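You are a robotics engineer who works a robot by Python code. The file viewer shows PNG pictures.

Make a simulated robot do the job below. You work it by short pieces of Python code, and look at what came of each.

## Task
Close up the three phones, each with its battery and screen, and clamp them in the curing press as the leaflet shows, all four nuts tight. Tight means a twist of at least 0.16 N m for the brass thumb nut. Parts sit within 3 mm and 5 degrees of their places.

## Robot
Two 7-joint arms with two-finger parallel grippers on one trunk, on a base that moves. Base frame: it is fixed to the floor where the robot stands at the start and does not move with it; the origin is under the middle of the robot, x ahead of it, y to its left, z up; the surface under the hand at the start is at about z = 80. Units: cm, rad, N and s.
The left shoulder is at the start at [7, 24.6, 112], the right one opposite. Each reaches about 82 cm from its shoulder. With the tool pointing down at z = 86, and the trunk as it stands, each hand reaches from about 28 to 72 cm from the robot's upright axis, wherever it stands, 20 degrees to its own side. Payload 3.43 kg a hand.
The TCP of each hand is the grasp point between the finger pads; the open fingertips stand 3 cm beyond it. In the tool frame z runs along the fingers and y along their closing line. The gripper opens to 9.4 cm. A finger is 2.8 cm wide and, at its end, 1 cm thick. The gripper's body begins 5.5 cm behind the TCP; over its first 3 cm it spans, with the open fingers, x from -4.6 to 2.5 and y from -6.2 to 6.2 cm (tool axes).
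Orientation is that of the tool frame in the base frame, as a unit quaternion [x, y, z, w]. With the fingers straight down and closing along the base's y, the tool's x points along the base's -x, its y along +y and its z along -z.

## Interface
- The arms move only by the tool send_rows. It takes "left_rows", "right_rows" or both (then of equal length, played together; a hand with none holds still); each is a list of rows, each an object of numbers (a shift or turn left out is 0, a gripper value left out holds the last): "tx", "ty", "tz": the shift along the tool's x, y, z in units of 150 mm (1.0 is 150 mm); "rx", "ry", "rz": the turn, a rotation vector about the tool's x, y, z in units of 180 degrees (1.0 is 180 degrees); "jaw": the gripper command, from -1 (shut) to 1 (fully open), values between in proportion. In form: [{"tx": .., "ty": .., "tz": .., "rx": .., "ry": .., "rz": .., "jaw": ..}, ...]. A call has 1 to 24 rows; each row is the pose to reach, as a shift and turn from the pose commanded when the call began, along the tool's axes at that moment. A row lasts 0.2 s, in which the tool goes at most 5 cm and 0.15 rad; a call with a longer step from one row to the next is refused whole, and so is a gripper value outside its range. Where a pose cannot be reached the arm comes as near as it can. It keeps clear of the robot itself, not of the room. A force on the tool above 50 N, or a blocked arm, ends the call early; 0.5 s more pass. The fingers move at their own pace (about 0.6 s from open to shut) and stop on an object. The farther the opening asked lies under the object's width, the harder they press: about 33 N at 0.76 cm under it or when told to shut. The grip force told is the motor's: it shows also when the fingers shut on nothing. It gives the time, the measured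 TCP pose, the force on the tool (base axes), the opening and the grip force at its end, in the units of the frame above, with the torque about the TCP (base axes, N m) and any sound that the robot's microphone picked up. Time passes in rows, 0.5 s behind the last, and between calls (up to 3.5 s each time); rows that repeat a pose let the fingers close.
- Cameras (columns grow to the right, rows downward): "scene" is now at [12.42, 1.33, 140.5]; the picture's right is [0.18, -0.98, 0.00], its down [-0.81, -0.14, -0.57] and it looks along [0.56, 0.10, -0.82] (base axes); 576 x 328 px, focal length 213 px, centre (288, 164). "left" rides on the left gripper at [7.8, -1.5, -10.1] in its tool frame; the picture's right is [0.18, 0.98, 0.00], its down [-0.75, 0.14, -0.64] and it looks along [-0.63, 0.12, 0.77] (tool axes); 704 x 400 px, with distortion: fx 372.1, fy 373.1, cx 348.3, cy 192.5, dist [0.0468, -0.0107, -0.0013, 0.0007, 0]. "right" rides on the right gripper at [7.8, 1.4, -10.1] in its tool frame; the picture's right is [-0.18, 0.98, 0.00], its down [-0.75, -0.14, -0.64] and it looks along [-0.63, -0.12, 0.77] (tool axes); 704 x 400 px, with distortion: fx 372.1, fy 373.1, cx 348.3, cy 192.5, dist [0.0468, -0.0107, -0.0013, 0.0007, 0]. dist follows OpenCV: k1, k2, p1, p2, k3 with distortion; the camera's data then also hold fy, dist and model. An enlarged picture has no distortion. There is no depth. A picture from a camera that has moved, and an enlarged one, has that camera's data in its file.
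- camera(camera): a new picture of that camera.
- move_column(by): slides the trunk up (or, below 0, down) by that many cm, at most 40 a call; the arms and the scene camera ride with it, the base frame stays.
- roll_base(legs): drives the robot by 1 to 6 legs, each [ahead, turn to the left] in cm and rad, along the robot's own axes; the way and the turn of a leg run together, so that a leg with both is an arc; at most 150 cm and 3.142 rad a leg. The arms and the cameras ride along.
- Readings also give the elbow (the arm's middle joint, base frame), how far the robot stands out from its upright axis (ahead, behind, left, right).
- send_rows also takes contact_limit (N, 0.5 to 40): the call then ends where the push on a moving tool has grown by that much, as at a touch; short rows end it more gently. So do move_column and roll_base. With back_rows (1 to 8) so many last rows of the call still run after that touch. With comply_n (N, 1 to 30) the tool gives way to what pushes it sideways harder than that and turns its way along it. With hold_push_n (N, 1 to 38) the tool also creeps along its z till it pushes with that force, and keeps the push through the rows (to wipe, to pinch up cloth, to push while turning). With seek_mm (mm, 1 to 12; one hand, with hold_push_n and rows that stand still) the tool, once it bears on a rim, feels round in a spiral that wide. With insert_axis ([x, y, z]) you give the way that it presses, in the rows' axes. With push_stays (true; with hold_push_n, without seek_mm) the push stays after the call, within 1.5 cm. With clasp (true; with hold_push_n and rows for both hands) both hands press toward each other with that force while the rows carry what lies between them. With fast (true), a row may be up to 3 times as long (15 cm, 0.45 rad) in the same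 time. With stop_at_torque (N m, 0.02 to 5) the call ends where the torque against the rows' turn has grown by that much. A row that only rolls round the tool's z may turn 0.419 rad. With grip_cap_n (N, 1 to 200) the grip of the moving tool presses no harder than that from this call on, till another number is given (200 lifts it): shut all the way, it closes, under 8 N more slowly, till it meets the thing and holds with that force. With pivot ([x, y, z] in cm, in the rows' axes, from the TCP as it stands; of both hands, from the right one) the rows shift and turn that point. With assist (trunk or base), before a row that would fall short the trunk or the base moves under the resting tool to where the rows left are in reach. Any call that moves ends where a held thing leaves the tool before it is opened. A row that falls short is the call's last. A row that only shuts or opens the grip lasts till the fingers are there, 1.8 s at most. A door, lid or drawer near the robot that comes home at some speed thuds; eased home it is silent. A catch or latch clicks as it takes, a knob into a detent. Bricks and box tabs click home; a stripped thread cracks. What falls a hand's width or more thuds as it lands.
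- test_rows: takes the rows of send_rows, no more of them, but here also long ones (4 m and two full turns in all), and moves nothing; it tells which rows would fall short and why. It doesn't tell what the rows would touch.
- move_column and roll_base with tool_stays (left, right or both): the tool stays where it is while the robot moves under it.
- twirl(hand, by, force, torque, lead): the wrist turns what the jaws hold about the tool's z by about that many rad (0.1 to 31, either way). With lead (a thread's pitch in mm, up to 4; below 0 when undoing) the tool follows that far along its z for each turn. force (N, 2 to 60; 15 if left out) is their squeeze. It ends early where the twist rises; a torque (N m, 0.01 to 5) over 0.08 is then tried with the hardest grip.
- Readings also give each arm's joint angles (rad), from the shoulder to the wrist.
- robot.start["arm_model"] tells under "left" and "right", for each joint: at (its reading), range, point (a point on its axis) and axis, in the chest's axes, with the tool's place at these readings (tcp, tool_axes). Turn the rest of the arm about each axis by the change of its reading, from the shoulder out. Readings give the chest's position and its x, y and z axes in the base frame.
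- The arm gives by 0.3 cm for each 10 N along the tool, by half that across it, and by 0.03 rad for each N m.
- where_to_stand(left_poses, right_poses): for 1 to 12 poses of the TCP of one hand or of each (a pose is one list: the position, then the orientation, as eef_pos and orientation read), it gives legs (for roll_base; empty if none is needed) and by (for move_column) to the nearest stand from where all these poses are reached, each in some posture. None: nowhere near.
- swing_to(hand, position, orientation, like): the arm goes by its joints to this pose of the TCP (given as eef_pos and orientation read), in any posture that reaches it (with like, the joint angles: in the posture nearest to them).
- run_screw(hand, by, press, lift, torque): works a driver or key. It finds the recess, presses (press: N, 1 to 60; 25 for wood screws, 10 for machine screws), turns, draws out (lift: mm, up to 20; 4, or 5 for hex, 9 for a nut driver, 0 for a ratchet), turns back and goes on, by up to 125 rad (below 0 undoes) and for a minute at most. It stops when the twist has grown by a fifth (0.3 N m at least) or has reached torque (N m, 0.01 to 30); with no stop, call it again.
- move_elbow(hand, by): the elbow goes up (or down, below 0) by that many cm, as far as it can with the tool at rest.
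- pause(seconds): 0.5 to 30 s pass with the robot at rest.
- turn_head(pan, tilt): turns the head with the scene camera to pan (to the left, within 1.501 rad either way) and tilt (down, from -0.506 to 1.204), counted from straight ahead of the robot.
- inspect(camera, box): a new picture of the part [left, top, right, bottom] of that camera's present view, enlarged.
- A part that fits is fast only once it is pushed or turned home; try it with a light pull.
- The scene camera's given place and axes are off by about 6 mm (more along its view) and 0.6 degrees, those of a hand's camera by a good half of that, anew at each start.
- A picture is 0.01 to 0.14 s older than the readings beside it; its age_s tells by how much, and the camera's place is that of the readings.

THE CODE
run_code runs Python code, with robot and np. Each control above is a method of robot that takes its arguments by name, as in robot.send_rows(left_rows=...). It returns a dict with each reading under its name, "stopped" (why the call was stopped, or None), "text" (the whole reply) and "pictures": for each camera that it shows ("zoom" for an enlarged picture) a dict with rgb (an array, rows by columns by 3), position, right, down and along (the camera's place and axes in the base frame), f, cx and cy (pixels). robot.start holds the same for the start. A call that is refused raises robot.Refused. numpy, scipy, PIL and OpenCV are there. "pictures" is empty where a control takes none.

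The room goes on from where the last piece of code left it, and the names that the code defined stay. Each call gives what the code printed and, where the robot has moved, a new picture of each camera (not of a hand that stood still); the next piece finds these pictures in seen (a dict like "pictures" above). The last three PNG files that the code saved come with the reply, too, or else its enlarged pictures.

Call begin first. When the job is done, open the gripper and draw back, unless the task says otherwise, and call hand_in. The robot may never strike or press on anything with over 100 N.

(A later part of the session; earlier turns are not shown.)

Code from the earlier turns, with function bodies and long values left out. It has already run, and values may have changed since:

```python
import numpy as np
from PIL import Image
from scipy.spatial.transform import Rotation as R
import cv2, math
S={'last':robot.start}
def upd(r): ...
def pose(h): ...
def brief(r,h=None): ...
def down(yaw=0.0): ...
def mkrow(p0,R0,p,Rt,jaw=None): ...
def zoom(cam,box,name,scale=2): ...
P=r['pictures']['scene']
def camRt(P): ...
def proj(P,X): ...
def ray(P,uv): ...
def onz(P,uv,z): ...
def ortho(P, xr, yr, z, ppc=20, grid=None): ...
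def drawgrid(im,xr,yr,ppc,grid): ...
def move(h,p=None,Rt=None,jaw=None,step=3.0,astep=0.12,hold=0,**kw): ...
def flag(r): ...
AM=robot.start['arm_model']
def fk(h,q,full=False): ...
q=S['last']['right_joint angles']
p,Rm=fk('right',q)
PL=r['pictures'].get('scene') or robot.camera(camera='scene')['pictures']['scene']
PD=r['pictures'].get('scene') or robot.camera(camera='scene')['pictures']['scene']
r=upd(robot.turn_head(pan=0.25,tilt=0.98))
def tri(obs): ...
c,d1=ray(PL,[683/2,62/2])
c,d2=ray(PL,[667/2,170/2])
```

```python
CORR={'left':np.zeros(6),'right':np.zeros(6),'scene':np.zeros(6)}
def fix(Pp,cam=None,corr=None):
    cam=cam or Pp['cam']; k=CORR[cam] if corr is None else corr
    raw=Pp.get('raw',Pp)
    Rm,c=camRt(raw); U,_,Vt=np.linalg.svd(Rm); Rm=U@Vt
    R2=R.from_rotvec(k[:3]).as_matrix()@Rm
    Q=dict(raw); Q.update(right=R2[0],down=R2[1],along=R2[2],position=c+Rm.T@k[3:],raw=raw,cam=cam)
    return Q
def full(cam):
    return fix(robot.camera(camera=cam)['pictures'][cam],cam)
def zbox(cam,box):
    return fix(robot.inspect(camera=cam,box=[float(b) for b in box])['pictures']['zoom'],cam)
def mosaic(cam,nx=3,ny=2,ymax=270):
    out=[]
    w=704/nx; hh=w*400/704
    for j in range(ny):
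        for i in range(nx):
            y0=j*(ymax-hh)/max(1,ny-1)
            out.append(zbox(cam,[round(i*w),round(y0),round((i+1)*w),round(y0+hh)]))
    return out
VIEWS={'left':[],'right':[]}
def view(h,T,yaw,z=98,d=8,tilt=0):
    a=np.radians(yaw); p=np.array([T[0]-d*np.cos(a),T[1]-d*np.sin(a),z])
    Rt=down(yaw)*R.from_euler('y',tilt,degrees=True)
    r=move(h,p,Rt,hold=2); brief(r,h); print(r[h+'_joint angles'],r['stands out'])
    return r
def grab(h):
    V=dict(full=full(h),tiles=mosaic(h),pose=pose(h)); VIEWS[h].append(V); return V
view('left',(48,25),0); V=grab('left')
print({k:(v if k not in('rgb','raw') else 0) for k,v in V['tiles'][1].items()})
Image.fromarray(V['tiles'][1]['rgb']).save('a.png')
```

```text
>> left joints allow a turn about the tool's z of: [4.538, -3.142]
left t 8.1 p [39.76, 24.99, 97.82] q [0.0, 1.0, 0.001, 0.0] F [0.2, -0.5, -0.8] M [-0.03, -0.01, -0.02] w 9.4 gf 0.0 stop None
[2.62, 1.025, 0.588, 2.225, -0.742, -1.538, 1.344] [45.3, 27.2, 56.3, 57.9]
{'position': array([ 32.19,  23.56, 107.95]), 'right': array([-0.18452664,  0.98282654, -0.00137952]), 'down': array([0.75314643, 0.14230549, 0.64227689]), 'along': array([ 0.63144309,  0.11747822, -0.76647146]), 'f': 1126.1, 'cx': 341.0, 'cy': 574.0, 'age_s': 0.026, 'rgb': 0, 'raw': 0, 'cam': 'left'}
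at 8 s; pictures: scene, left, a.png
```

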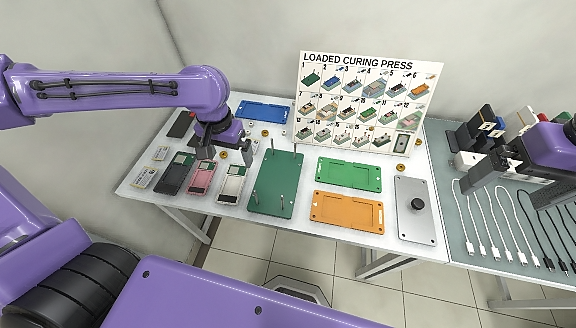

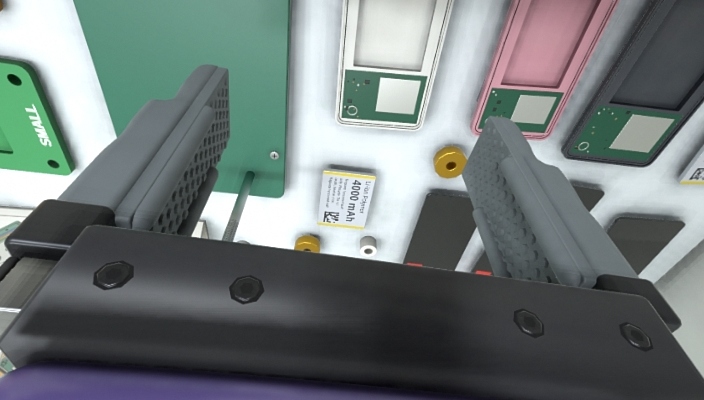

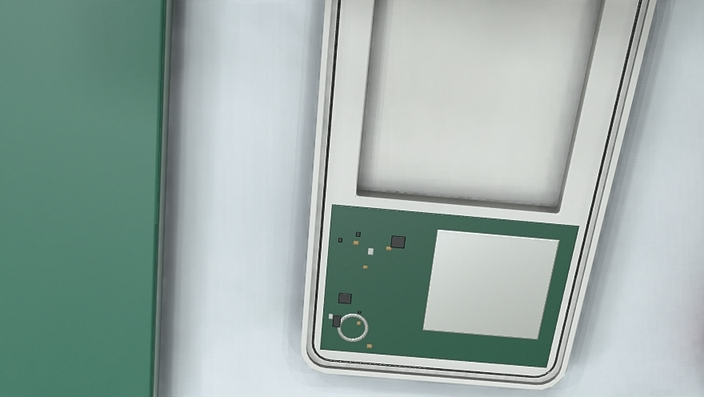

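```python
def flag(r):
    if r['stopped']: print('STOPPED:',r['stopped'])
    for l in r['text'].split('\n'):
        if 'joints allow a turn' in l: continue
        if not any(l.startswith(k) for k in ('time_s','left_','right_','trunk travel','robot x','stands out','chest','head pan','at ')): print('  >>',l)
for yaw,z,d in ((45,98,7),(85,96,6),(-45,98,7),(-90,96,6),(-140,98,7)):
    r=view('left',(49,27),yaw,z,d); V=grab('left')
    if r['stands out'][2]>60: print('elbow wide'); break
ims=[ortho(V['full'],(35,65),(10,45),80.5,10) for V in VIEWS['left']]
Image.fromarray(np.vstack([np.hstack(ims[:3]),np.hstack(ims[3:6])])).save('a.png')
```

```text
left t 10.1 p [44.23, 22.11, 97.99] q [-0.382, 0.924, -0.004, 0.0] F [-0.2, 0.3, -0.2] M [-0.02, 0.01, 0.0] w 9.4 gf 0.1 stop None
[2.585, 0.735, 0.555, 2.051, -0.625, -1.328, 1.967] [49.9, 27.2, 50.8, 57.8]
left t 11.8 p [48.59, 20.89, 96.05] q [-0.676, 0.737, 0.003, -0.002] F [0.3, 0.9, -0.5] M [0.04, 0.03, -0.02] w 9.4 gf 0.0 stop None
[2.508, 0.504, 0.476, 1.871, -0.497, -1.182, 2.485] [54.9, 27.2, 45.0, 57.8]
left t 16.3 p [44.07, 31.94, 98.19] q [0.384, 0.923, 0.003, 0.004] F [-0.1, 0.1, -0.1] M [0.02, -0.03, 0.01] w 9.4 gf 0.1 stop None
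[2.477, 1.203, 0.712, 2.04, -0.778, -1.74, 0.442] [49.5, 27.2, 58.6, 57.9]
left t 18.2 p [48.87, 33.09, 95.83] q [0.706, 0.708, -0.001, -0.002] F [0.3, -0.3, 0.1] M [0.0, 0.03, -0.02] w 9.4 gf 0.1 stop None
[2.224, 1.103, 0.871, 1.831, -0.813, -1.691, -0.447] [55.2, 27.2, 57.1, 57.8]
left t 20.4 p [54.42, 31.52, 98.03] q [0.94, 0.342, -0.003, -0.001] F [-0.2, 0.3, 0.5] M [0.0, 0.0, 0.02] w 9.4 gf 0.0 stop None
[2.063, 0.941, 1.056, 1.578, -0.733, -1.775, -1.344] [61.8, 27.2, 54.1, 57.8]
at 20 s; pictures: scene, left, a.png
```

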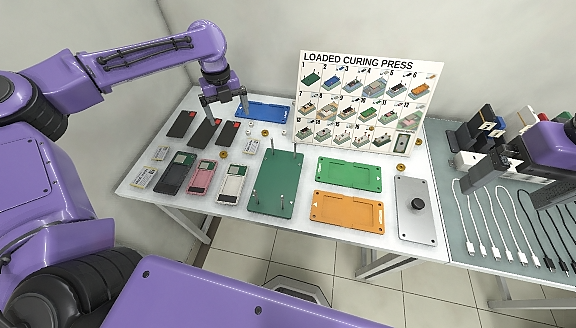

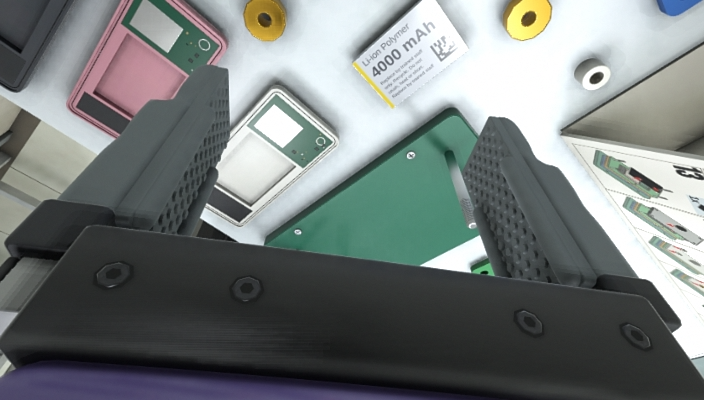

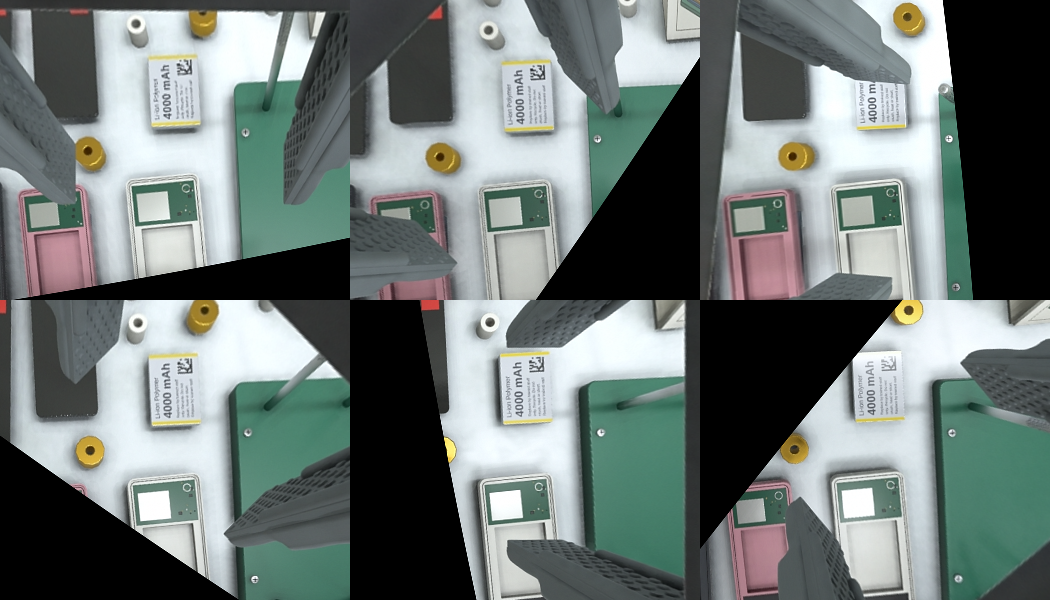

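```python
r=view('left',(49,27),-60,108,11); grab('left')
r=view('left',(49,27),10,100,-4,tilt=25); grab('left')
MASKPOLY={'left':[[0,195],[80,195],[140,95],[200,58],[236,60],[236,150],[222,200],[222,232],[470,258],[478,230],[458,170],[480,110],[520,112],[630,270],[704,290],[704,400],[0,400]],
 'right':[[0,400],[80,300],[130,275],[172,180],[215,128],[242,128],[265,180],[250,240],[240,282],[500,255],[468,160],[470,85],[505,85],[570,135],[620,222],[675,225],[704,400]]}
def gmask(h):
    m=np.full((400,704),255,np.uint8); cv2.fillPoly(m,[np.array(MASKPOLY[h],np.int32)],0); return m
def gridXY(xr,yr,z,ppc):
    xs=xr[1]-np.arange(int(round((xr[1]-xr[0])*ppc)))/ppc; ys=yr[1]-np.arange(int(round((yr[1]-yr[0])*ppc)))/ppc
    X,Y=np.meshgrid(xs,ys,indexing='ij'); return np.stack([X,Y,np.full_like(X,z)],-1)
def vortho(V,xr,yr,z,ppc,usemask=True):
    G=gridXY(xr,yr,z,ppc); F=fix(V['full']); h=F['cam']
    uv=proj(F,G).astype(np.float32)
    im=cv2.remap(np.ascontiguousarray(F['rgb']),uv[...,0],uv[...,1],cv2.INTER_CUBIC)
    m=cv2.remap(gmask(h),uv[...,0],uv[...,1],cv2.INTER_NEAREST); src=np.full(m.shape,-1)
    for k,T in enumerate(V['tiles']):
        T=fix(T); uv=proj(T,G).astype(np.float32); H,W=T['rgb'].shape[:2]
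        ok=(uv[...,0]>1)&(uv[...,0]<W-2)&(uv[...,1]>1)&(uv[...,1]<H-2)
        t=cv2.remap(np.ascontiguousarray(T['rgb']),uv[...,0],uv[...,1],cv2.INTER_CUBIC); im[ok]=t[ok]; src[ok]=k
    m[src<0]=0
    return im,m,src
def tracks(h,xr,yr,z,ppc=30):
    Vs=VIEWS[h]; O=[vortho(V,xr,yr,z,ppc) for V in Vs]
    def prep(im):
        g=cv2.cvtColor(im,cv2.COLOR_RGB2GRAY).astype(np.float32); g=cv2.GaussianBlur(g,(0,0),0.8); return g
    Gs=[prep(o[0]) for o in O]; Ms=[cv2.erode(o[1],np.ones((25,25),np.uint8)) for o in O]
    TR=[]; used=np.zeros(Gs[0].shape,np.uint8); w=11; s=22
    for a in range(len(Vs)):
        pts=cv2.goodFeaturesToTrack(Gs[a],150,0.03,14,mask=cv2.bitwise_and(Ms[a],255-used),blockSize=7)
        if pts is None: continue
        for u,v in pts[:,0].astype(int):
            if min(u,v)<w+s or u>Gs[a].shape[1]-w-s-1 or v>Gs[a].shape[0]-w-s-1: continue
            tp=Gs[a][v-w:v+w+1,u-w:u+w+1]; obs=[(a,u,v)]
            for b in range(len(Vs)):
                if b==a or not Ms[b][v,u]: continue
                c=cv2.matchTemplate(Gs[b][v-w-s:v+w+s+1,u-w-s:u+w+s+1],tp,cv2.TM_CCOEFF_NORMED)
                j,i=np.unravel_index(c.argmax(),c.shape)
                if c[j,i]<0.9 or min(i,j)<1 or max(i,j)>2*s-1: continue
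                c2=c.copy(); c2[max(0,j-4):j+5,max(0,i-4):i+5]=0
                if c2.max()>c[j,i]-0.1: continue
                di=0.5*(c[j,i-1]-c[j,i+1])/(c[j,i-1]-2*c[j,i]+c[j,i+1]); dj=0.5*(c[j-1,i]-c[j+1,i])/(c[j-1,i]-2*c[j,i]+c[j+1,i])
                obs.append((b,u+i-s+di,v+j-s+dj))
            if len(obs)>=3:
                cv2.circle(used,(int(u),int(v)),10,255,-1); tr=[]
                for b,uu,vv in obs:
                    X=np.array([xr[1]-vv/ppc,yr[1]-uu/ppc,z]); F=fix(Vs[b]['full']); Rm,c=camRt(F); Y=Rm@(X-c); tr.append((b,Y[:2]/Y[2]))
                TR.append(tr)
    return TR,O
from scipy.optimize import least_squares
def calib(h,TR,pern=True):
    Vs=VIEWS[h]; n=len(Vs)
    ti=np.array([i for i,t in enumerate(TR) for o in t]); vi=np.array([o[0] for t in TR for o in t]); xy=np.array([o[1] for t in TR for o in t])
    wts=np.ones(len(ti))
    def solve(k):
        Rs=[];cs=[]
        for j,V in enumerate(Vs):
            Rm,c=camRt(fix(V['full'],corr=k[:6])); e=k[6+6*j:12+6*j]
            Rs.append(Rm@R.from_rotvec(e[:3]).as_matrix()); cs.append(c+e[3:])
        Rs=np.array(Rs)[vi]; cs=np.array(cs)[vi]
        d=np.einsum('ni,nij->nj',np.c_[xy,np.ones(len(xy))],Rs); d/=np.linalg.norm(d,axis=1)[:,None]
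        M=(np.eye(3)-d[:,:,None]*d[:,None,:])*(wts**2+1e-6)[:,None,None]; A=np.zeros((len(TR),3,3)); b=np.zeros((len(TR),3))
        np.add.at(A,ti,M); np.add.at(b,ti,np.einsum('nij,nj->ni',M,cs)); X=np.linalg.solve(A,b[...,None])[...,0]
        Y=np.einsum('nij,nj->ni',Rs,X[ti]-cs); return X,(Y[:,:2]/Y[:,2:]-xy)*1126
    def res(k):
        X,e=solve(k); pe=k[6:].reshape(n,6)
        return np.r_[(e*wts[:,None]).ravel()/0.7,(pe[:,:3]/0.0007).ravel(),(pe[:,3:]/0.025).ravel(),k[:3]/0.006,k[3:6]/0.35]
    k=np.r_[CORR[h],np.zeros(6*n)]
    for it in range(5):
        s=least_squares(res,k,x_scale=np.tile([1e-3]*3+[0.03]*3,n+1)); k=s.x; X,e=solve(k); en=np.linalg.norm(e,axis=1); wts=1/np.sqrt(1+(en/1.0)**2)**2
    cov=np.linalg.inv(s.jac.T@s.jac)
    print('n',len(TR),len(ti),'med err',np.median(en).round(2),'corr',k[:6].round(4),'sd',np.sqrt(np.diag(cov))[:6].round(4)); print(k[6:].reshape(n,6).round(4))
    return k,X
TR,O=tracks('left',(32,68),(14,46),80.6)
k,X=calib('left',TR); CORR['left']=k[:6]
TR,O=tracks('left',(32,68),(14,46),80.6)
k,X=calib('left',TR); CORR['left']=k[:6]
im=O[0][0].copy()
for x in X:
    u,v=int((46-x[1])*30),int((68-x[0])*30); cv2.circle(im,(u,v),2,(255,0,0),-1); cv2.putText(im,'%.2f'%(x[2]-80),(u,v),0,0.35,(255,0,255),1)
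Image.fromarray(im).save('a.png')
```

```text
left t 23.5 p [43.48, 36.48, 107.87] q [0.501, 0.866, -0.001, 0.004] F [-0.3, -0.1, -0.6] M [0.0, 0.01, -0.04] w 9.4 gf 0.2 stop None
[2.724, 1.236, 0.698, 1.911, -0.482, -2.089, 0.208] [49.6, 27.2, 58.8, 57.8]
left t 26.3 p [52.77, 27.7, 99.98] q [-0.088, 0.973, -0.017, -0.215] F [-0.8, 0.4, 0.1] M [-0.02, -0.02, 0.01] w 9.4 gf 0.1 stop None
[2.236, 0.48, 0.532, 1.244, 0.096, -1.99, 1.11] [67.0, 27.2, 44.2, 57.8]
n 207 1009 med err 0.09 corr [ 0.0022  0.006   0.005  -0.1806  0.2463  0.513 ] sd [0.0006 0.0018 0.0022 0.0424 0.0609 0.1119]
[[-0.0002 -0.0019  0.0003 -0.0942 -0.0079 -0.0168]
 [ 0.0007  0.0008  0.      0.1006  0.0324 -0.0887]
 [ 0.0003  0.0003 -0.0005 -0.0022 -0.0309  0.0172]
 [-0.0002 -0.001  -0.0002 -0.0405  0.0165 -0.0011]
 [-0.0002  0.0008  0.001   0.0334  0.0099 -0.0046]
 [ 0.0008 -0.0014  0.0002 -0.0244 -0.0102  0.0965]
 [ 0.0012  0.0014 -0.0002  0.0395 -0.042   0.0155]
 [-0.0007 -0.0003 -0.0004 -0.0121  0.032  -0.018 ]]
n 239 1280 med err 0.1 corr [ 0.0016  0.007   0.0051 -0.154   0.2616  0.5233] sd [0.0005 0.0015 0.0019 0.0349 0.0579 0.1072]
[[-2.000e-04 -1.800e-03  2.000e-04 -1.001e-01 -1.150e-02 -1.840e-02]
 [ 9.000e-04  7.000e-04  1.000e-04  1.036e-01  3.840e-02 -9.650e-02]
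 [ 5.000e-04  1.000e-04 -4.000e-04 -2.700e-03 -2.840e-02  1.400e-02]
 [-2.000e-04 -8.000e-04 -3.000e-04 -4.790e-02  1.420e-02  4.000e-04]
 [-1.000e-04  8.000e-04  1.000e-03  3.310e-02  1.040e-02 -5.900e-03]
 [ 6.000e-04 -1.600e-03  1.000e-04 -1.680e-02 -1.000e-02  1.159e-01]
 [ 1.200e-03  1.500e-03 -2.000e-04  4.460e-02 -4.550e-02  1.530e-02]
 [-6.000e-04 -2.000e-04 -2.000e-04 -1.390e-02  3.240e-02 -2.480e-02]]
at 26 s; pictures: scene, left, a.png
```

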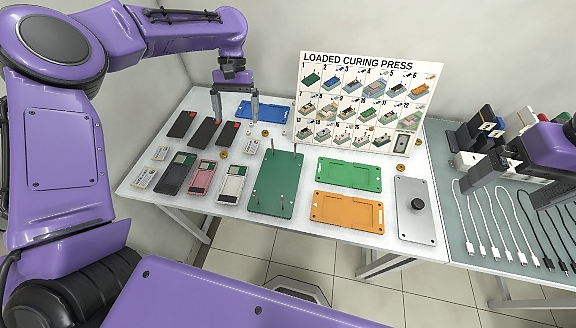

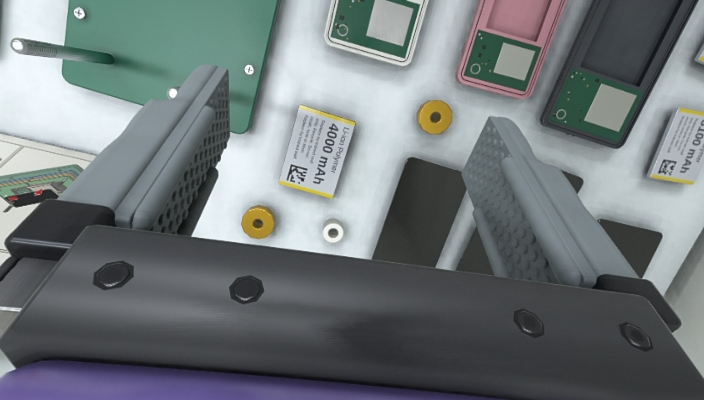

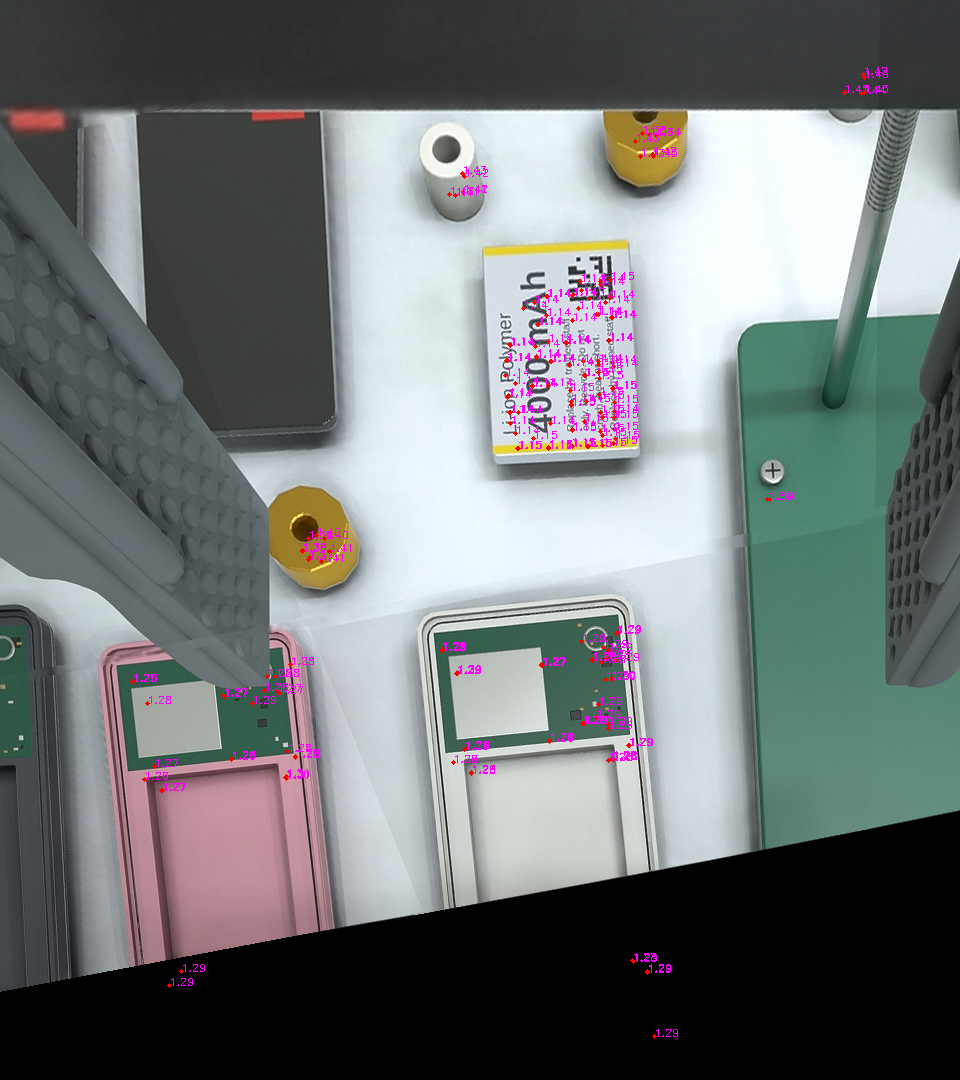

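```python
def tz(): 
    return zbox('left',[260,80,400,200])
T0=tz(); g0=cv2.cvtColor(T0['rgb'],cv2.COLOR_RGB2GRAY).astype(np.float32)
for i in range(8):
    if i<2: r=upd(robot.pause(seconds=0.5))
    elif i<5: r=upd(robot.turn_head(pan=0.25+0.02*(i%2),tilt=0.98))
    else: r=upd(robot.send_rows(right_rows=[dict(tx=0.03*(-1)**i)]))
    T=tz(); g=cv2.cvtColor(T['rgb'],cv2.COLOR_RGB2GRAY).astype(np.float32)
    print(r['left_eef_pos'],r['left_orientation'],T['raw']['position'],T['raw']['along'],T['raw']['right'],np.round(cv2.phaseCorrelate(g0,g)[0],2), r['chest position'], r['robot x, y, heading'])
```

```text
[52.78, 27.7, 99.98] [-0.088, 0.973, -0.017, -0.215] [ 50.39  25.8  112.45] [ 0.2242  0.1624 -0.961 ] [-0.3394  0.9374  0.0792] [ 0.9  -0.88] [0.11, 0.02, 112.06] [0.14, -0.35, 0.001]
[52.78, 27.7, 99.98] [-0.088, 0.973, -0.018, -0.215] [ 50.39  25.8  112.45] [ 0.2242  0.1623 -0.961 ] [-0.3393  0.9374  0.0791] [ 0.93 -1.  ] [0.11, 0.02, 112.06] [0.14, -0.35, 0.001]
[52.78, 27.7, 99.98] [-0.088, 0.973, -0.017, -0.215] [ 50.39  25.8  112.44] [ 0.2241  0.1623 -0.961 ] [-0.3393  0.9374  0.0792] [ 0.94 -0.97] [0.11, 0.02, 112.06] [0.14, -0.35, 0.001]
[52.78, 27.7, 99.98] [-0.088, 0.973, -0.017, -0.215] [ 50.39  25.8  112.44] [ 0.2241  0.1624 -0.961 ] [-0.3393  0.9374  0.0792] [ 0.94 -0.97] [0.12, 0.02, 112.06] [0.14, -0.35, 0.001]
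[52.78, 27.7, 99.98] [-0.088, 0.973, -0.017, -0.215] [ 50.39  25.8  112.44] [ 0.2241  0.1623 -0.961 ] [-0.3393  0.9374  0.0792] [ 0.95 -0.97] [0.11, 0.02, 112.06] [0.14, -0.35, 0.001]
[52.81, 27.71, 99.96] [-0.088, 0.973, -0.017, -0.215] [ 50.42  25.81 112.43] [ 0.224   0.1623 -0.961 ] [-0.3392  0.9374  0.0793] [ 1.   -1.62] [0.14, 0.02, 112.06] [0.14, -0.35, 0.001]
[52.77, 27.69, 99.99] [-0.088, 0.973, -0.017, -0.215] [ 50.38  25.79 112.46] [ 0.2242  0.1624 -0.961 ] [-0.3393  0.9374  0.0792] [ 0.98 -0.79] [0.1, 0.01, 112.06] [0.14, -0.35, 0.001]
[52.79, 27.7, 99.98] [-0.088, 0.973, -0.017, -0.215] [ 50.4   25.8  112.44] [ 0.2241  0.1624 -0.961 ] [-0.3393  0.9374  0.0793] [ 1.   -1.03] [0.12, 0.02, 112.06] [0.14, -0.35, 0.001]
at 32 s; pictures: scene, right, 105_zoom.png, 107_zoom.png, 109_zoom.png
```

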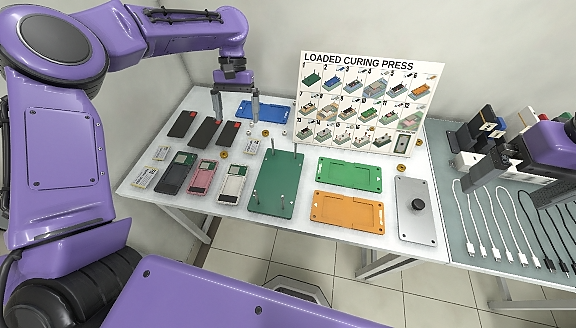

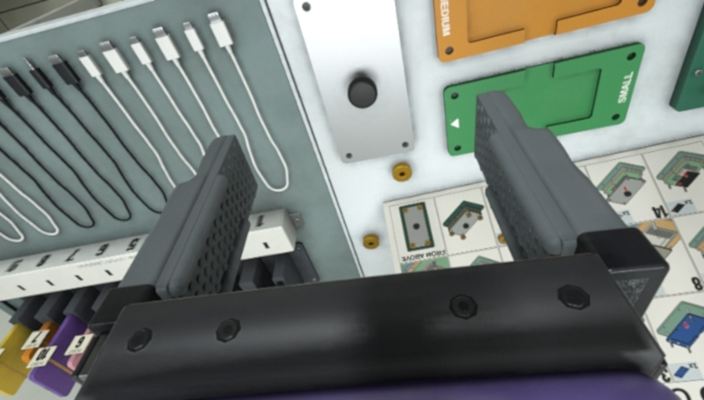

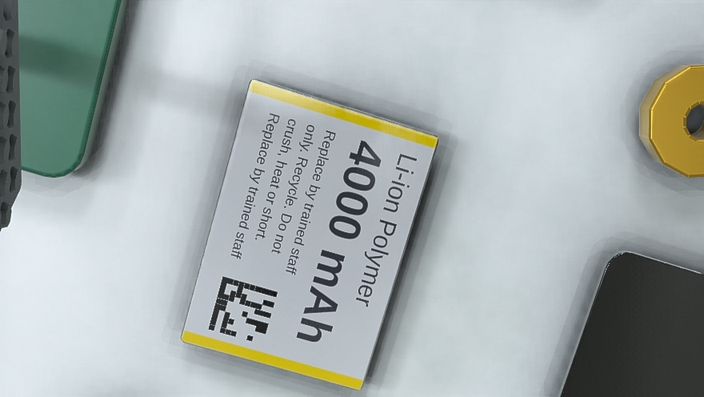

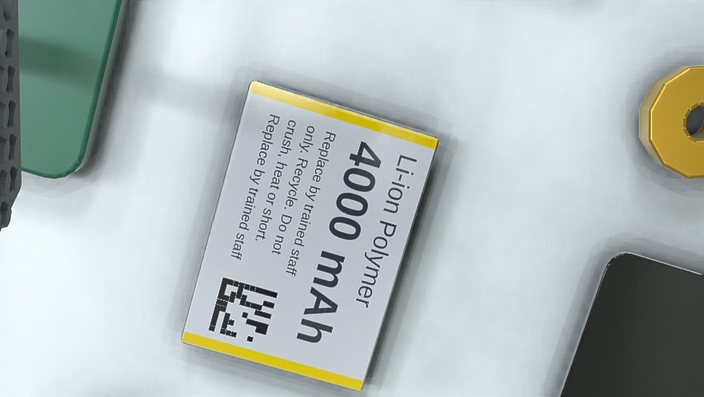

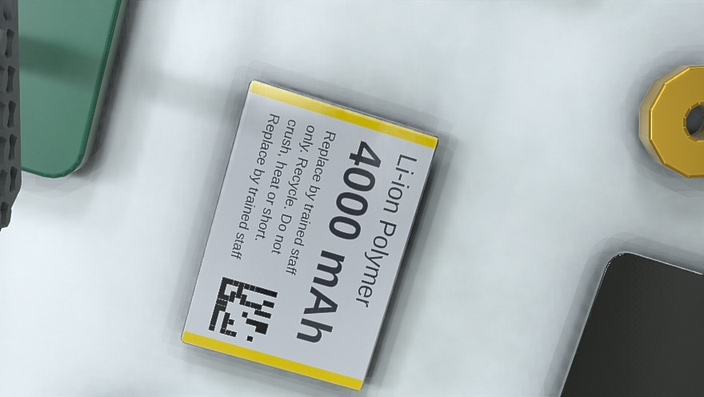

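```python
def ik(h,p,Rt,q0,w=0.02):
    ch=np.array(S['last']['chest position']); Rc=np.array(S['last']['chest axes']).T
    lo,hi=np.array(AM[h]['range']).T
    def f(q):
        pp,Rm=fk(h,q); return np.r_[(Rc@pp+ch-p),20*R.from_matrix(Rc@Rm@Rt.as_matrix().T).as_rotvec(),w*(q-q0)]
    s=least_squares(f,np.clip(q0,lo+1e-3,hi-1e-3),bounds=(lo,hi)); return s.x,np.linalg.norm(s.fun[:6])
q,e=ik('right',np.array([40,-20,110.]),down(0),np.array([2.7,0.7,0.6,2.0,-0.5,-1.6,1.0])); print(q.round(2),e)
r=upd(robot.swing_to(hand='right',position=[40,-20,110],orientation=[0,1,0,0],like=[float(x) for x in q])); print(r['text'])
```

```text
[ 2.9   0.7   0.6   2.07 -0.25 -1.62  1.26] 8.892663869011402e-06
time_s: 36.9
left_eef_pos: [52.8, 27.69, 99.98]
left_orientation: [-0.088, 0.973, -0.017, -0.215]
left_wrist_force: [-0.4, 0.1, 0.1]
left_moment: [0.02, 0.01, -0.01]
left_gripper_width: 9.4
left_gripper_force: 0.0
left_joint angles: [2.238, 0.482, 0.532, 1.246, 0.098, -1.991, 1.11]
left_elbow: [29.31, 36.57, 126.24]
right_eef_pos: [40.07, -20.01, 110.02]
right_orientation: [-0.001, 1.0, 0.001, 0.001]
right_wrist_force: [0.3, 0.1, 0.1]
right_moment: [0.04, 0.02, 0.02]
right_gripper_width: 9.4
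right_gripper_force: 0.0
right_joint angles: [2.78, 0.803, 0.747, 2.059, -0.304, -1.73, 1.395]
right_elbow: [16.88, -44.02, 130.99]
trunk travel left (down, up): [-70.0, 14.0]
robot x, y, heading: [0.14, -0.35, 0.001]
stands out: [67.1, 27.2, 44.2, 51.9]
chest position: [0.07, -0.09, 111.94]
chest axes: [[1.0, 0.0, -0.0003], [0.0, 1.0, 0.0001], [0.0003, -0.0001, 1.0]]
head pan, tilt: [0.251, 0.981]
at 37 s; pictures: scene, right
```

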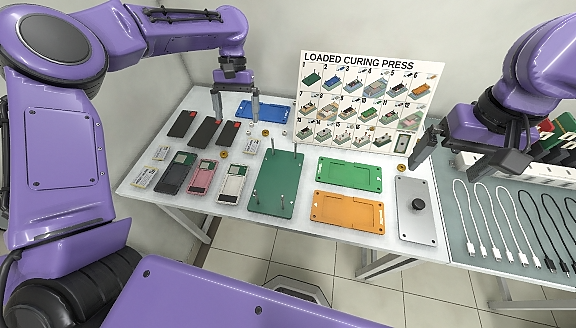

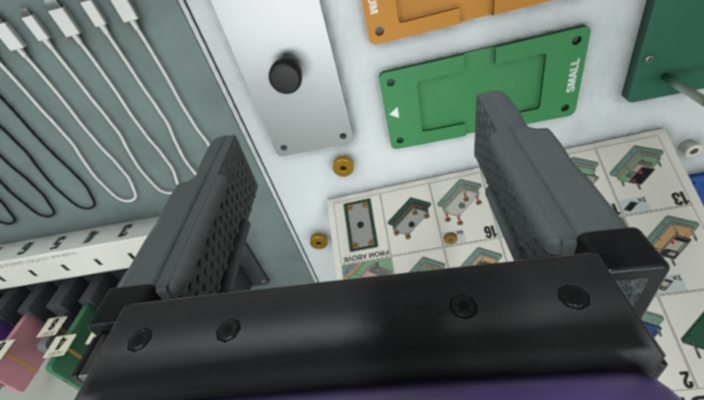

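```python
def view(h,T,yaw,z=98,d=8,tilt=0):
    a=np.radians(yaw); p=np.array([T[0]-d*np.cos(a),T[1]-d*np.sin(a),z])
    Rt=down(yaw)*R.from_euler('y',tilt,degrees=True)
    r=move(h,p,Rt,hold=4); brief(r,h); print('   ',r[h+'_joint angles'],r['stands out'])
    return r
T=(46,-13)
for yaw,z,d,tilt in ((0,98,7,0),(-45,97,6,0),(-80,97,6,0),(-30,100,-4,25),(45,98,7,0),(90,97,6,0),(135,98,7,0),(90,107,10,0),(70,100,-4,25),(60,97,12,-15)):
    r=view('right',T,yaw,z,d,tilt); V=grab('right')
    if r['stopped']: break
ims=[vortho(V,(30,62),(-32,5),81,8)[0] for V in VIEWS['right']]
Image.fromarray(np.vstack([np.hstack(ims[:5]),np.hstack(ims[5:10])])).save('a.png')
```

```text
right t 38.8 p [38.74, -13.11, 97.89] q [0.0, 1.0, -0.001, -0.001] F [0.2, 0.0, 0.1] M [0.02, -0.03, -0.01] w 9.4 gf 0.1 stop None
    [2.471, 0.639, 0.817, 2.185, -0.656, -1.326, 1.518] [67.1, 27.2, 44.2, 47.8]
right t 41.1 p [41.97, -8.69, 97.12] q [0.383, 0.924, 0.0, 0.003] F [-1.0, 0.7, 0.5] M [0.01, 0.0, 0.03] w 9.4 gf 0.0 stop None
    [2.519, 0.326, 0.721, 2.012, -0.485, -1.129, 2.121] [67.1, 27.2, 44.2, 39.2]
right t 43.2 p [45.06, -7.09, 96.93] q [0.643, 0.766, 0.0, -0.001] F [-0.4, -0.8, -0.5] M [-0.02, -0.01, 0.03] w 9.4 gf 0.0 stop None
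    [2.532, 0.155, 0.632, 1.869, -0.295, -1.073, 2.546] [67.1, 27.2, 44.2, 33.9]
right t 46.1 p [49.25, -14.95, 99.95] q [0.252, 0.943, 0.054, -0.211] F [-0.3, 0.1, 0.1] M [0.0, -0.01, 0.04] w 9.4 gf 0.1 stop None
    [2.189, 0.522, 0.827, 1.489, -0.037, -1.752, 1.651] [67.1, 27.2, 44.2, 45.2]
right t 49.4 p [41.04, -18.01, 97.93] q [-0.381, 0.924, -0.001, 0.002] F [-0.3, -0.2, 0.6] M [-0.01, -0.01, 0.03] w 9.4 gf 0.0 stop None
    [2.231, 0.915, 1.028, 2.154, -0.754, -1.637, 0.806] [67.0, 27.2, 44.2, 53.4]
right t 51.7 p [46.02, -18.9, 97.19] q [-0.707, 0.707, 0.004, -0.002] F [0.6, 0.1, -0.8] M [0.02, 0.04, 0.02] w 9.4 gf 0.0 stop None
    [2.021, 0.892, 1.182, 1.963, -0.784, -1.733, -0.038] [67.1, 27.2, 44.2, 52.8]
right t 54.0 p [50.99, -17.89, 98.01] q [0.924, -0.383, 0.001, -0.001] F [1.6, -0.3, -0.3] M [-0.03, 0.0, 0.0] w 9.4 gf 0.0 stop None
    [1.857, 0.789, 1.356, 1.751, -0.792, -1.845, -0.838] [67.1, 27.2, 44.2, 50.4]
right t 56.3 p [46.04, -23.27, 106.8] q [0.707, -0.707, -0.001, -0.001] F [0.3, -0.3, -0.3] M [0.01, -0.04, 0.01] w 9.4 gf 0.0 stop None
    [2.243, 0.963, 1.182, 1.894, -0.51, -1.988, -0.047] [67.0, 27.2, 44.2, 54.3]
right t 58.6 p [47.09, -9.15, 99.96] q [-0.559, 0.8, -0.128, -0.179] F [-0.7, 0.5, 0.2] M [0.05, 0.04, -0.03] w 9.4 gf 0.0 stop None
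    [2.171, 0.202, 0.986, 1.541, -0.326, -2.032, 0.513] [67.1, 27.2, 44.2, 35.3]
right t 61.0 p [40.21, -23.39, 97.16] q [-0.497, 0.857, 0.069, 0.116] F [0.3, 0.2, 0.1] M [0.0, 0.03, -0.02] w 9.4 gf 0.2 stop None
    [2.227, 1.353, 1.002, 2.302, -0.939, -1.51, 0.29] [67.0, 27.2, 44.1, 59.5]
at 61 s; pictures: scene, right, a.png
```

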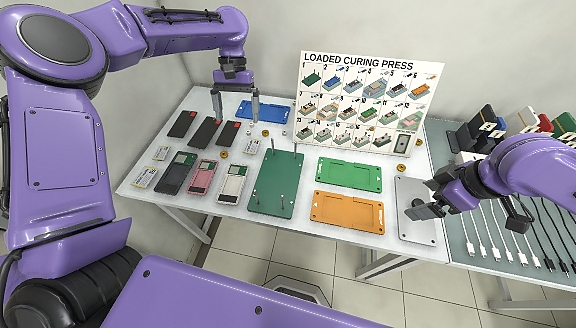

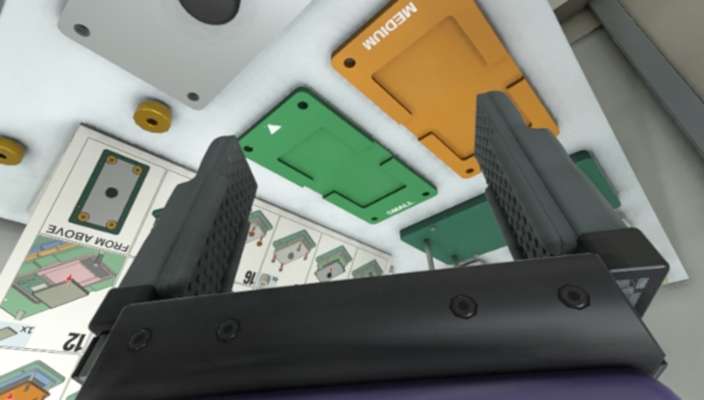

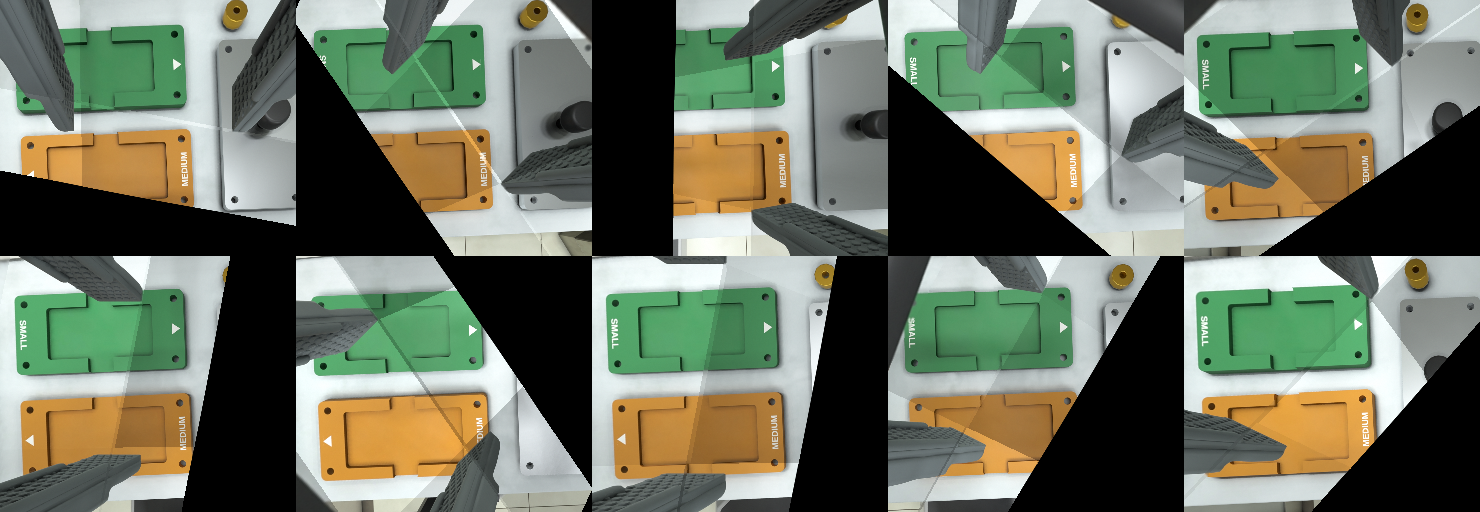

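```python
for it in range(2):
    TRr,O=tracks('right',(30,62),(-34,5),81.0,ppc=22 if it==0 else 28)
    k,X=calib('right',TRr); CORR['right']=k[:6]
print(np.percentile(X[:,2],[10,25,50,75,90]))
zt=np.median(X[:,2])
im=vortho(VIEWS['right'][7],(32,60),(-22,4),zt,36)[0]
Image.fromarray(drawgrid(im,(32,60),(-22,4),36,2)).save('a.png')
im=O[0][0].copy()
for x in X:
    u,v=int((5-x[1])*28),int((62-x[0])*28); cv2.circle(im,(u,v),2,(255,0,0),-1); cv2.putText(im,'%.2f'%(x[2]-80),(u,v),0,0.35,(255,0,255),1)
Image.fromarray(im).save('b.png')
```

```text
n 146 697 med err 0.18 corr [ 0.0051  0.0032  0.0025 -0.2764 -0.2947 -0.708 ] sd [0.0006 0.0013 0.0015 0.0317 0.0439 0.1071]
[[-0.0002 -0.0011  0.0002 -0.0448 -0.002  -0.0343]
 [ 0.0003 -0.0003  0.0003 -0.0145 -0.0274 -0.0024]
 [-0.0005 -0.0002  0.     -0.0177  0.0418  0.0216]
 [ 0.0008  0.0008  0.0002  0.0376 -0.0282 -0.0143]
 [-0.0003  0.0003 -0.0003  0.01   -0.0263 -0.0129]
 [-0.0007  0.0017  0.0003  0.0672  0.0397 -0.0044]
 [ 0.0014 -0.0003 -0.0004  0.0056 -0.0915  0.0169]
 [-0.     -0.001  -0.0007 -0.026   0.018  -0.018 ]
 [ 0.0003  0.     -0.0007 -0.009   0.0021  0.0275]
 [-0.0007 -0.0003  0.0007 -0.0084  0.0738  0.0202]]
n 133 719 med err 0.18 corr [ 0.0056  0.0022  0.003  -0.3005 -0.3235 -0.6804] sd [0.0005 0.0012 0.0014 0.0292 0.0433 0.1057]
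[[-0.     -0.001   0.0004 -0.0458  0.0025 -0.0526]
 [ 0.0003 -0.0005  0.0006 -0.0115 -0.0315 -0.0083]
 [-0.0006 -0.0003  0.0002 -0.0212  0.0403  0.0174]
 [ 0.0007  0.0007  0.0001  0.0353 -0.032  -0.0161]
 [-0.0003  0.0002 -0.0004  0.0115 -0.0256 -0.0104]
 [-0.0009  0.0016  0.0003  0.0654  0.0447 -0.0104]
 [ 0.0015 -0.0005 -0.0006  0.0133 -0.0983  0.0443]
 [ 0.     -0.0009 -0.0008 -0.0231  0.0216 -0.02  ]
 [ 0.0001  0.     -0.0009 -0.0132  0.0045  0.0381]
 [-0.0007 -0.0004  0.0007 -0.0107  0.0738  0.018 ]]
[81.23466326 81.26174927 81.27376728 81.30193503 81.35598612]
at 61 s; pictures: a.png, b.png
```

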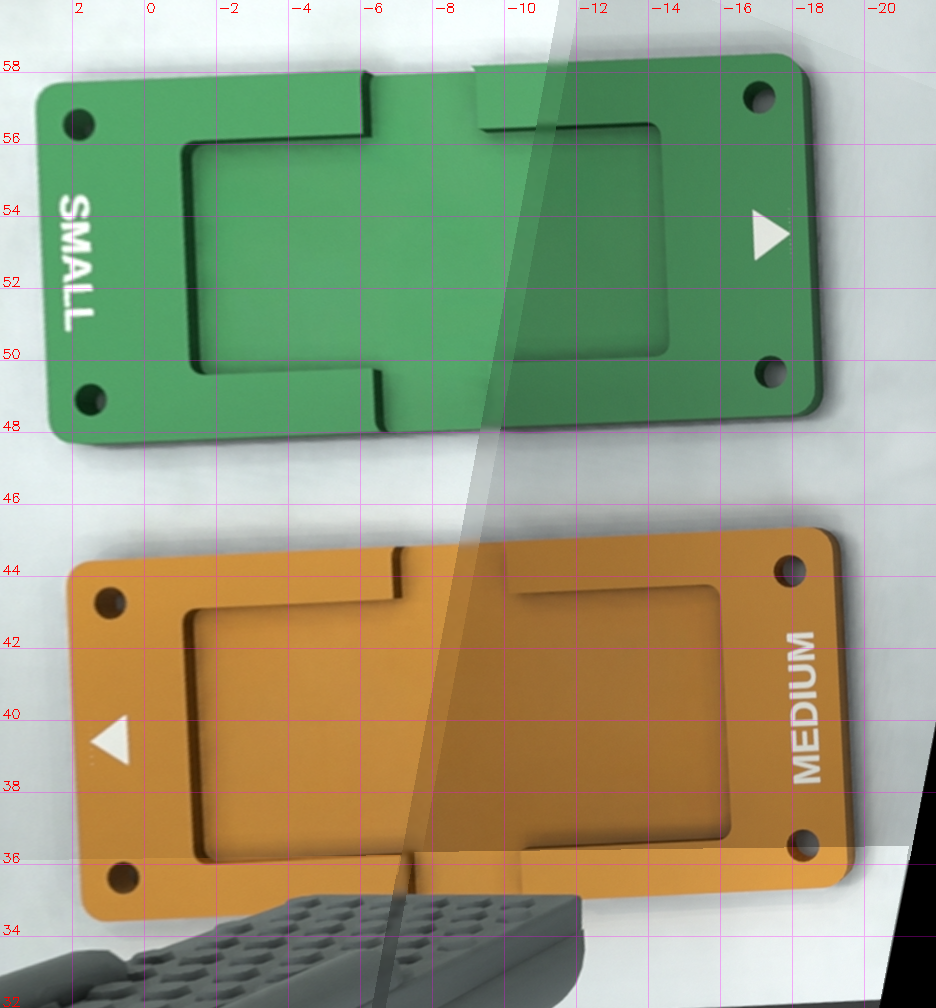

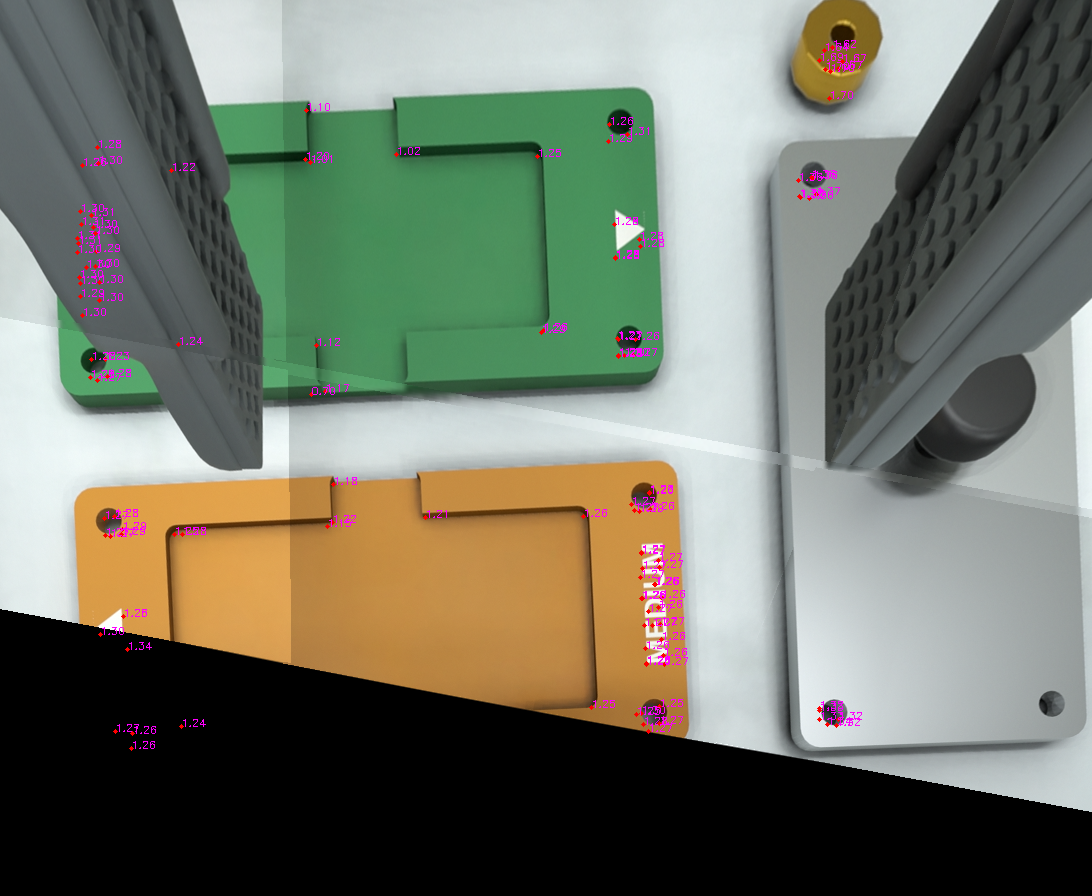

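```python
MOUNT={}
for h in ('left','right'):
    Rs=[];ts=[]
    for V in VIEWS[h]:
        Rm,c=camRt(V['full']['raw']); p,Rt=V['pose']; Rs.append(R.from_matrix(Rm@Rt.as_matrix())); ts.append(Rt.inv().apply(c-p))
    MOUNT[h]=(R.concatenate(Rs).mean().as_matrix(),np.mean(ts,0)); print(MOUNT[h],np.std(ts,0))
def toolcam(Pp):
    # the same picture, with its camera given in the tool frame
    h=Pp['cam']; Rm,c=MOUNT[h]; raw=dict(Pp['raw']); raw.update(right=Rm[0],down=Rm[1],along=Rm[2],position=c); return fix(raw,h)
def toolpose(Pp):
    h=Pp['cam']; Rm,c=MOUNT[h]; Rw,cw=camRt(Pp['raw']); Rt=R.from_matrix(Rw.T@Rm); return cw-Rt.apply(c),Rt
def jawv(w): return float(np.clip(w/9.4*2-1,-1,1))
def grip(h,w,n=1,**kw):
    r=upd(robot.send_rows(**{h+'_rows':[dict(jaw=jawv(w))]*n},**kw)); flag(r); return r
FT={'left':[],'right':[]}
for w in (7,4,2,0):
    r=upd(robot.send_rows(left_rows=[dict(jaw=jawv(w))]*4,right_rows=[dict(jaw=jawv(w))]*4))
    print(w,r['left_gripper_width'],r['right_gripper_width'])
    for h in FT:
        FT[h].append((r[h+'_gripper_width'],zbox(h,[200,40,520,222])))
def drawfingers(Pp,w,s=1):
    Q=toolcam(Pp); im=cv2.resize(Q['rgb'],None,fx=s,fy=s,interpolation=cv2.INTER_CUBIC)
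    for sg in (-1,1):
        pts=np.array([[1.4,sg*w/2,0],[1.4,sg*w/2,3],[-1.4,sg*w/2,3],[-1.4,sg*w/2,0]]); uv=proj(Q,pts)*s
        cv2.polylines(im,[np.round(uv*16).astype(np.int32)],True,(255,0,0),1,cv2.LINE_AA,4)
    return im
for h,n in (('left','a.png'),('right','b.png')):
    ims=[drawfingers(Pp,w) for w,Pp in FT[h]]
    Image.fromarray(np.vstack([np.hstack(ims[:2]),np.hstack(ims[2:])])).save(n)
```

```text
(array([[ 1.85547236e-01,  9.82635324e-01,  2.07140315e-04],
       [-7.53766400e-01,  1.42466032e-01, -6.41513557e-01],
       [-6.30403393e-01,  1.18874932e-01,  7.67111669e-01]]), array([  7.73481939,  -1.47878966, -10.06373056])) [0.09950609 0.06832776 0.10980488]
(array([[-1.84297612e-01,  9.82870479e-01, -1.05922157e-04],
       [-7.53242801e-01, -1.41309456e-01, -6.42383779e-01],
       [-6.31395021e-01, -1.18310012e-01,  7.66383108e-01]]), array([  7.69800836,   1.45969166, -10.20962049])) [0.08447038 0.09919727 0.08724423]
7 7.02 6.99
4 3.99 4.01
2 1.99 1.99
0 0.0 0.01
at 66 s; pictures: scene, right, left, a.png, b.png
```

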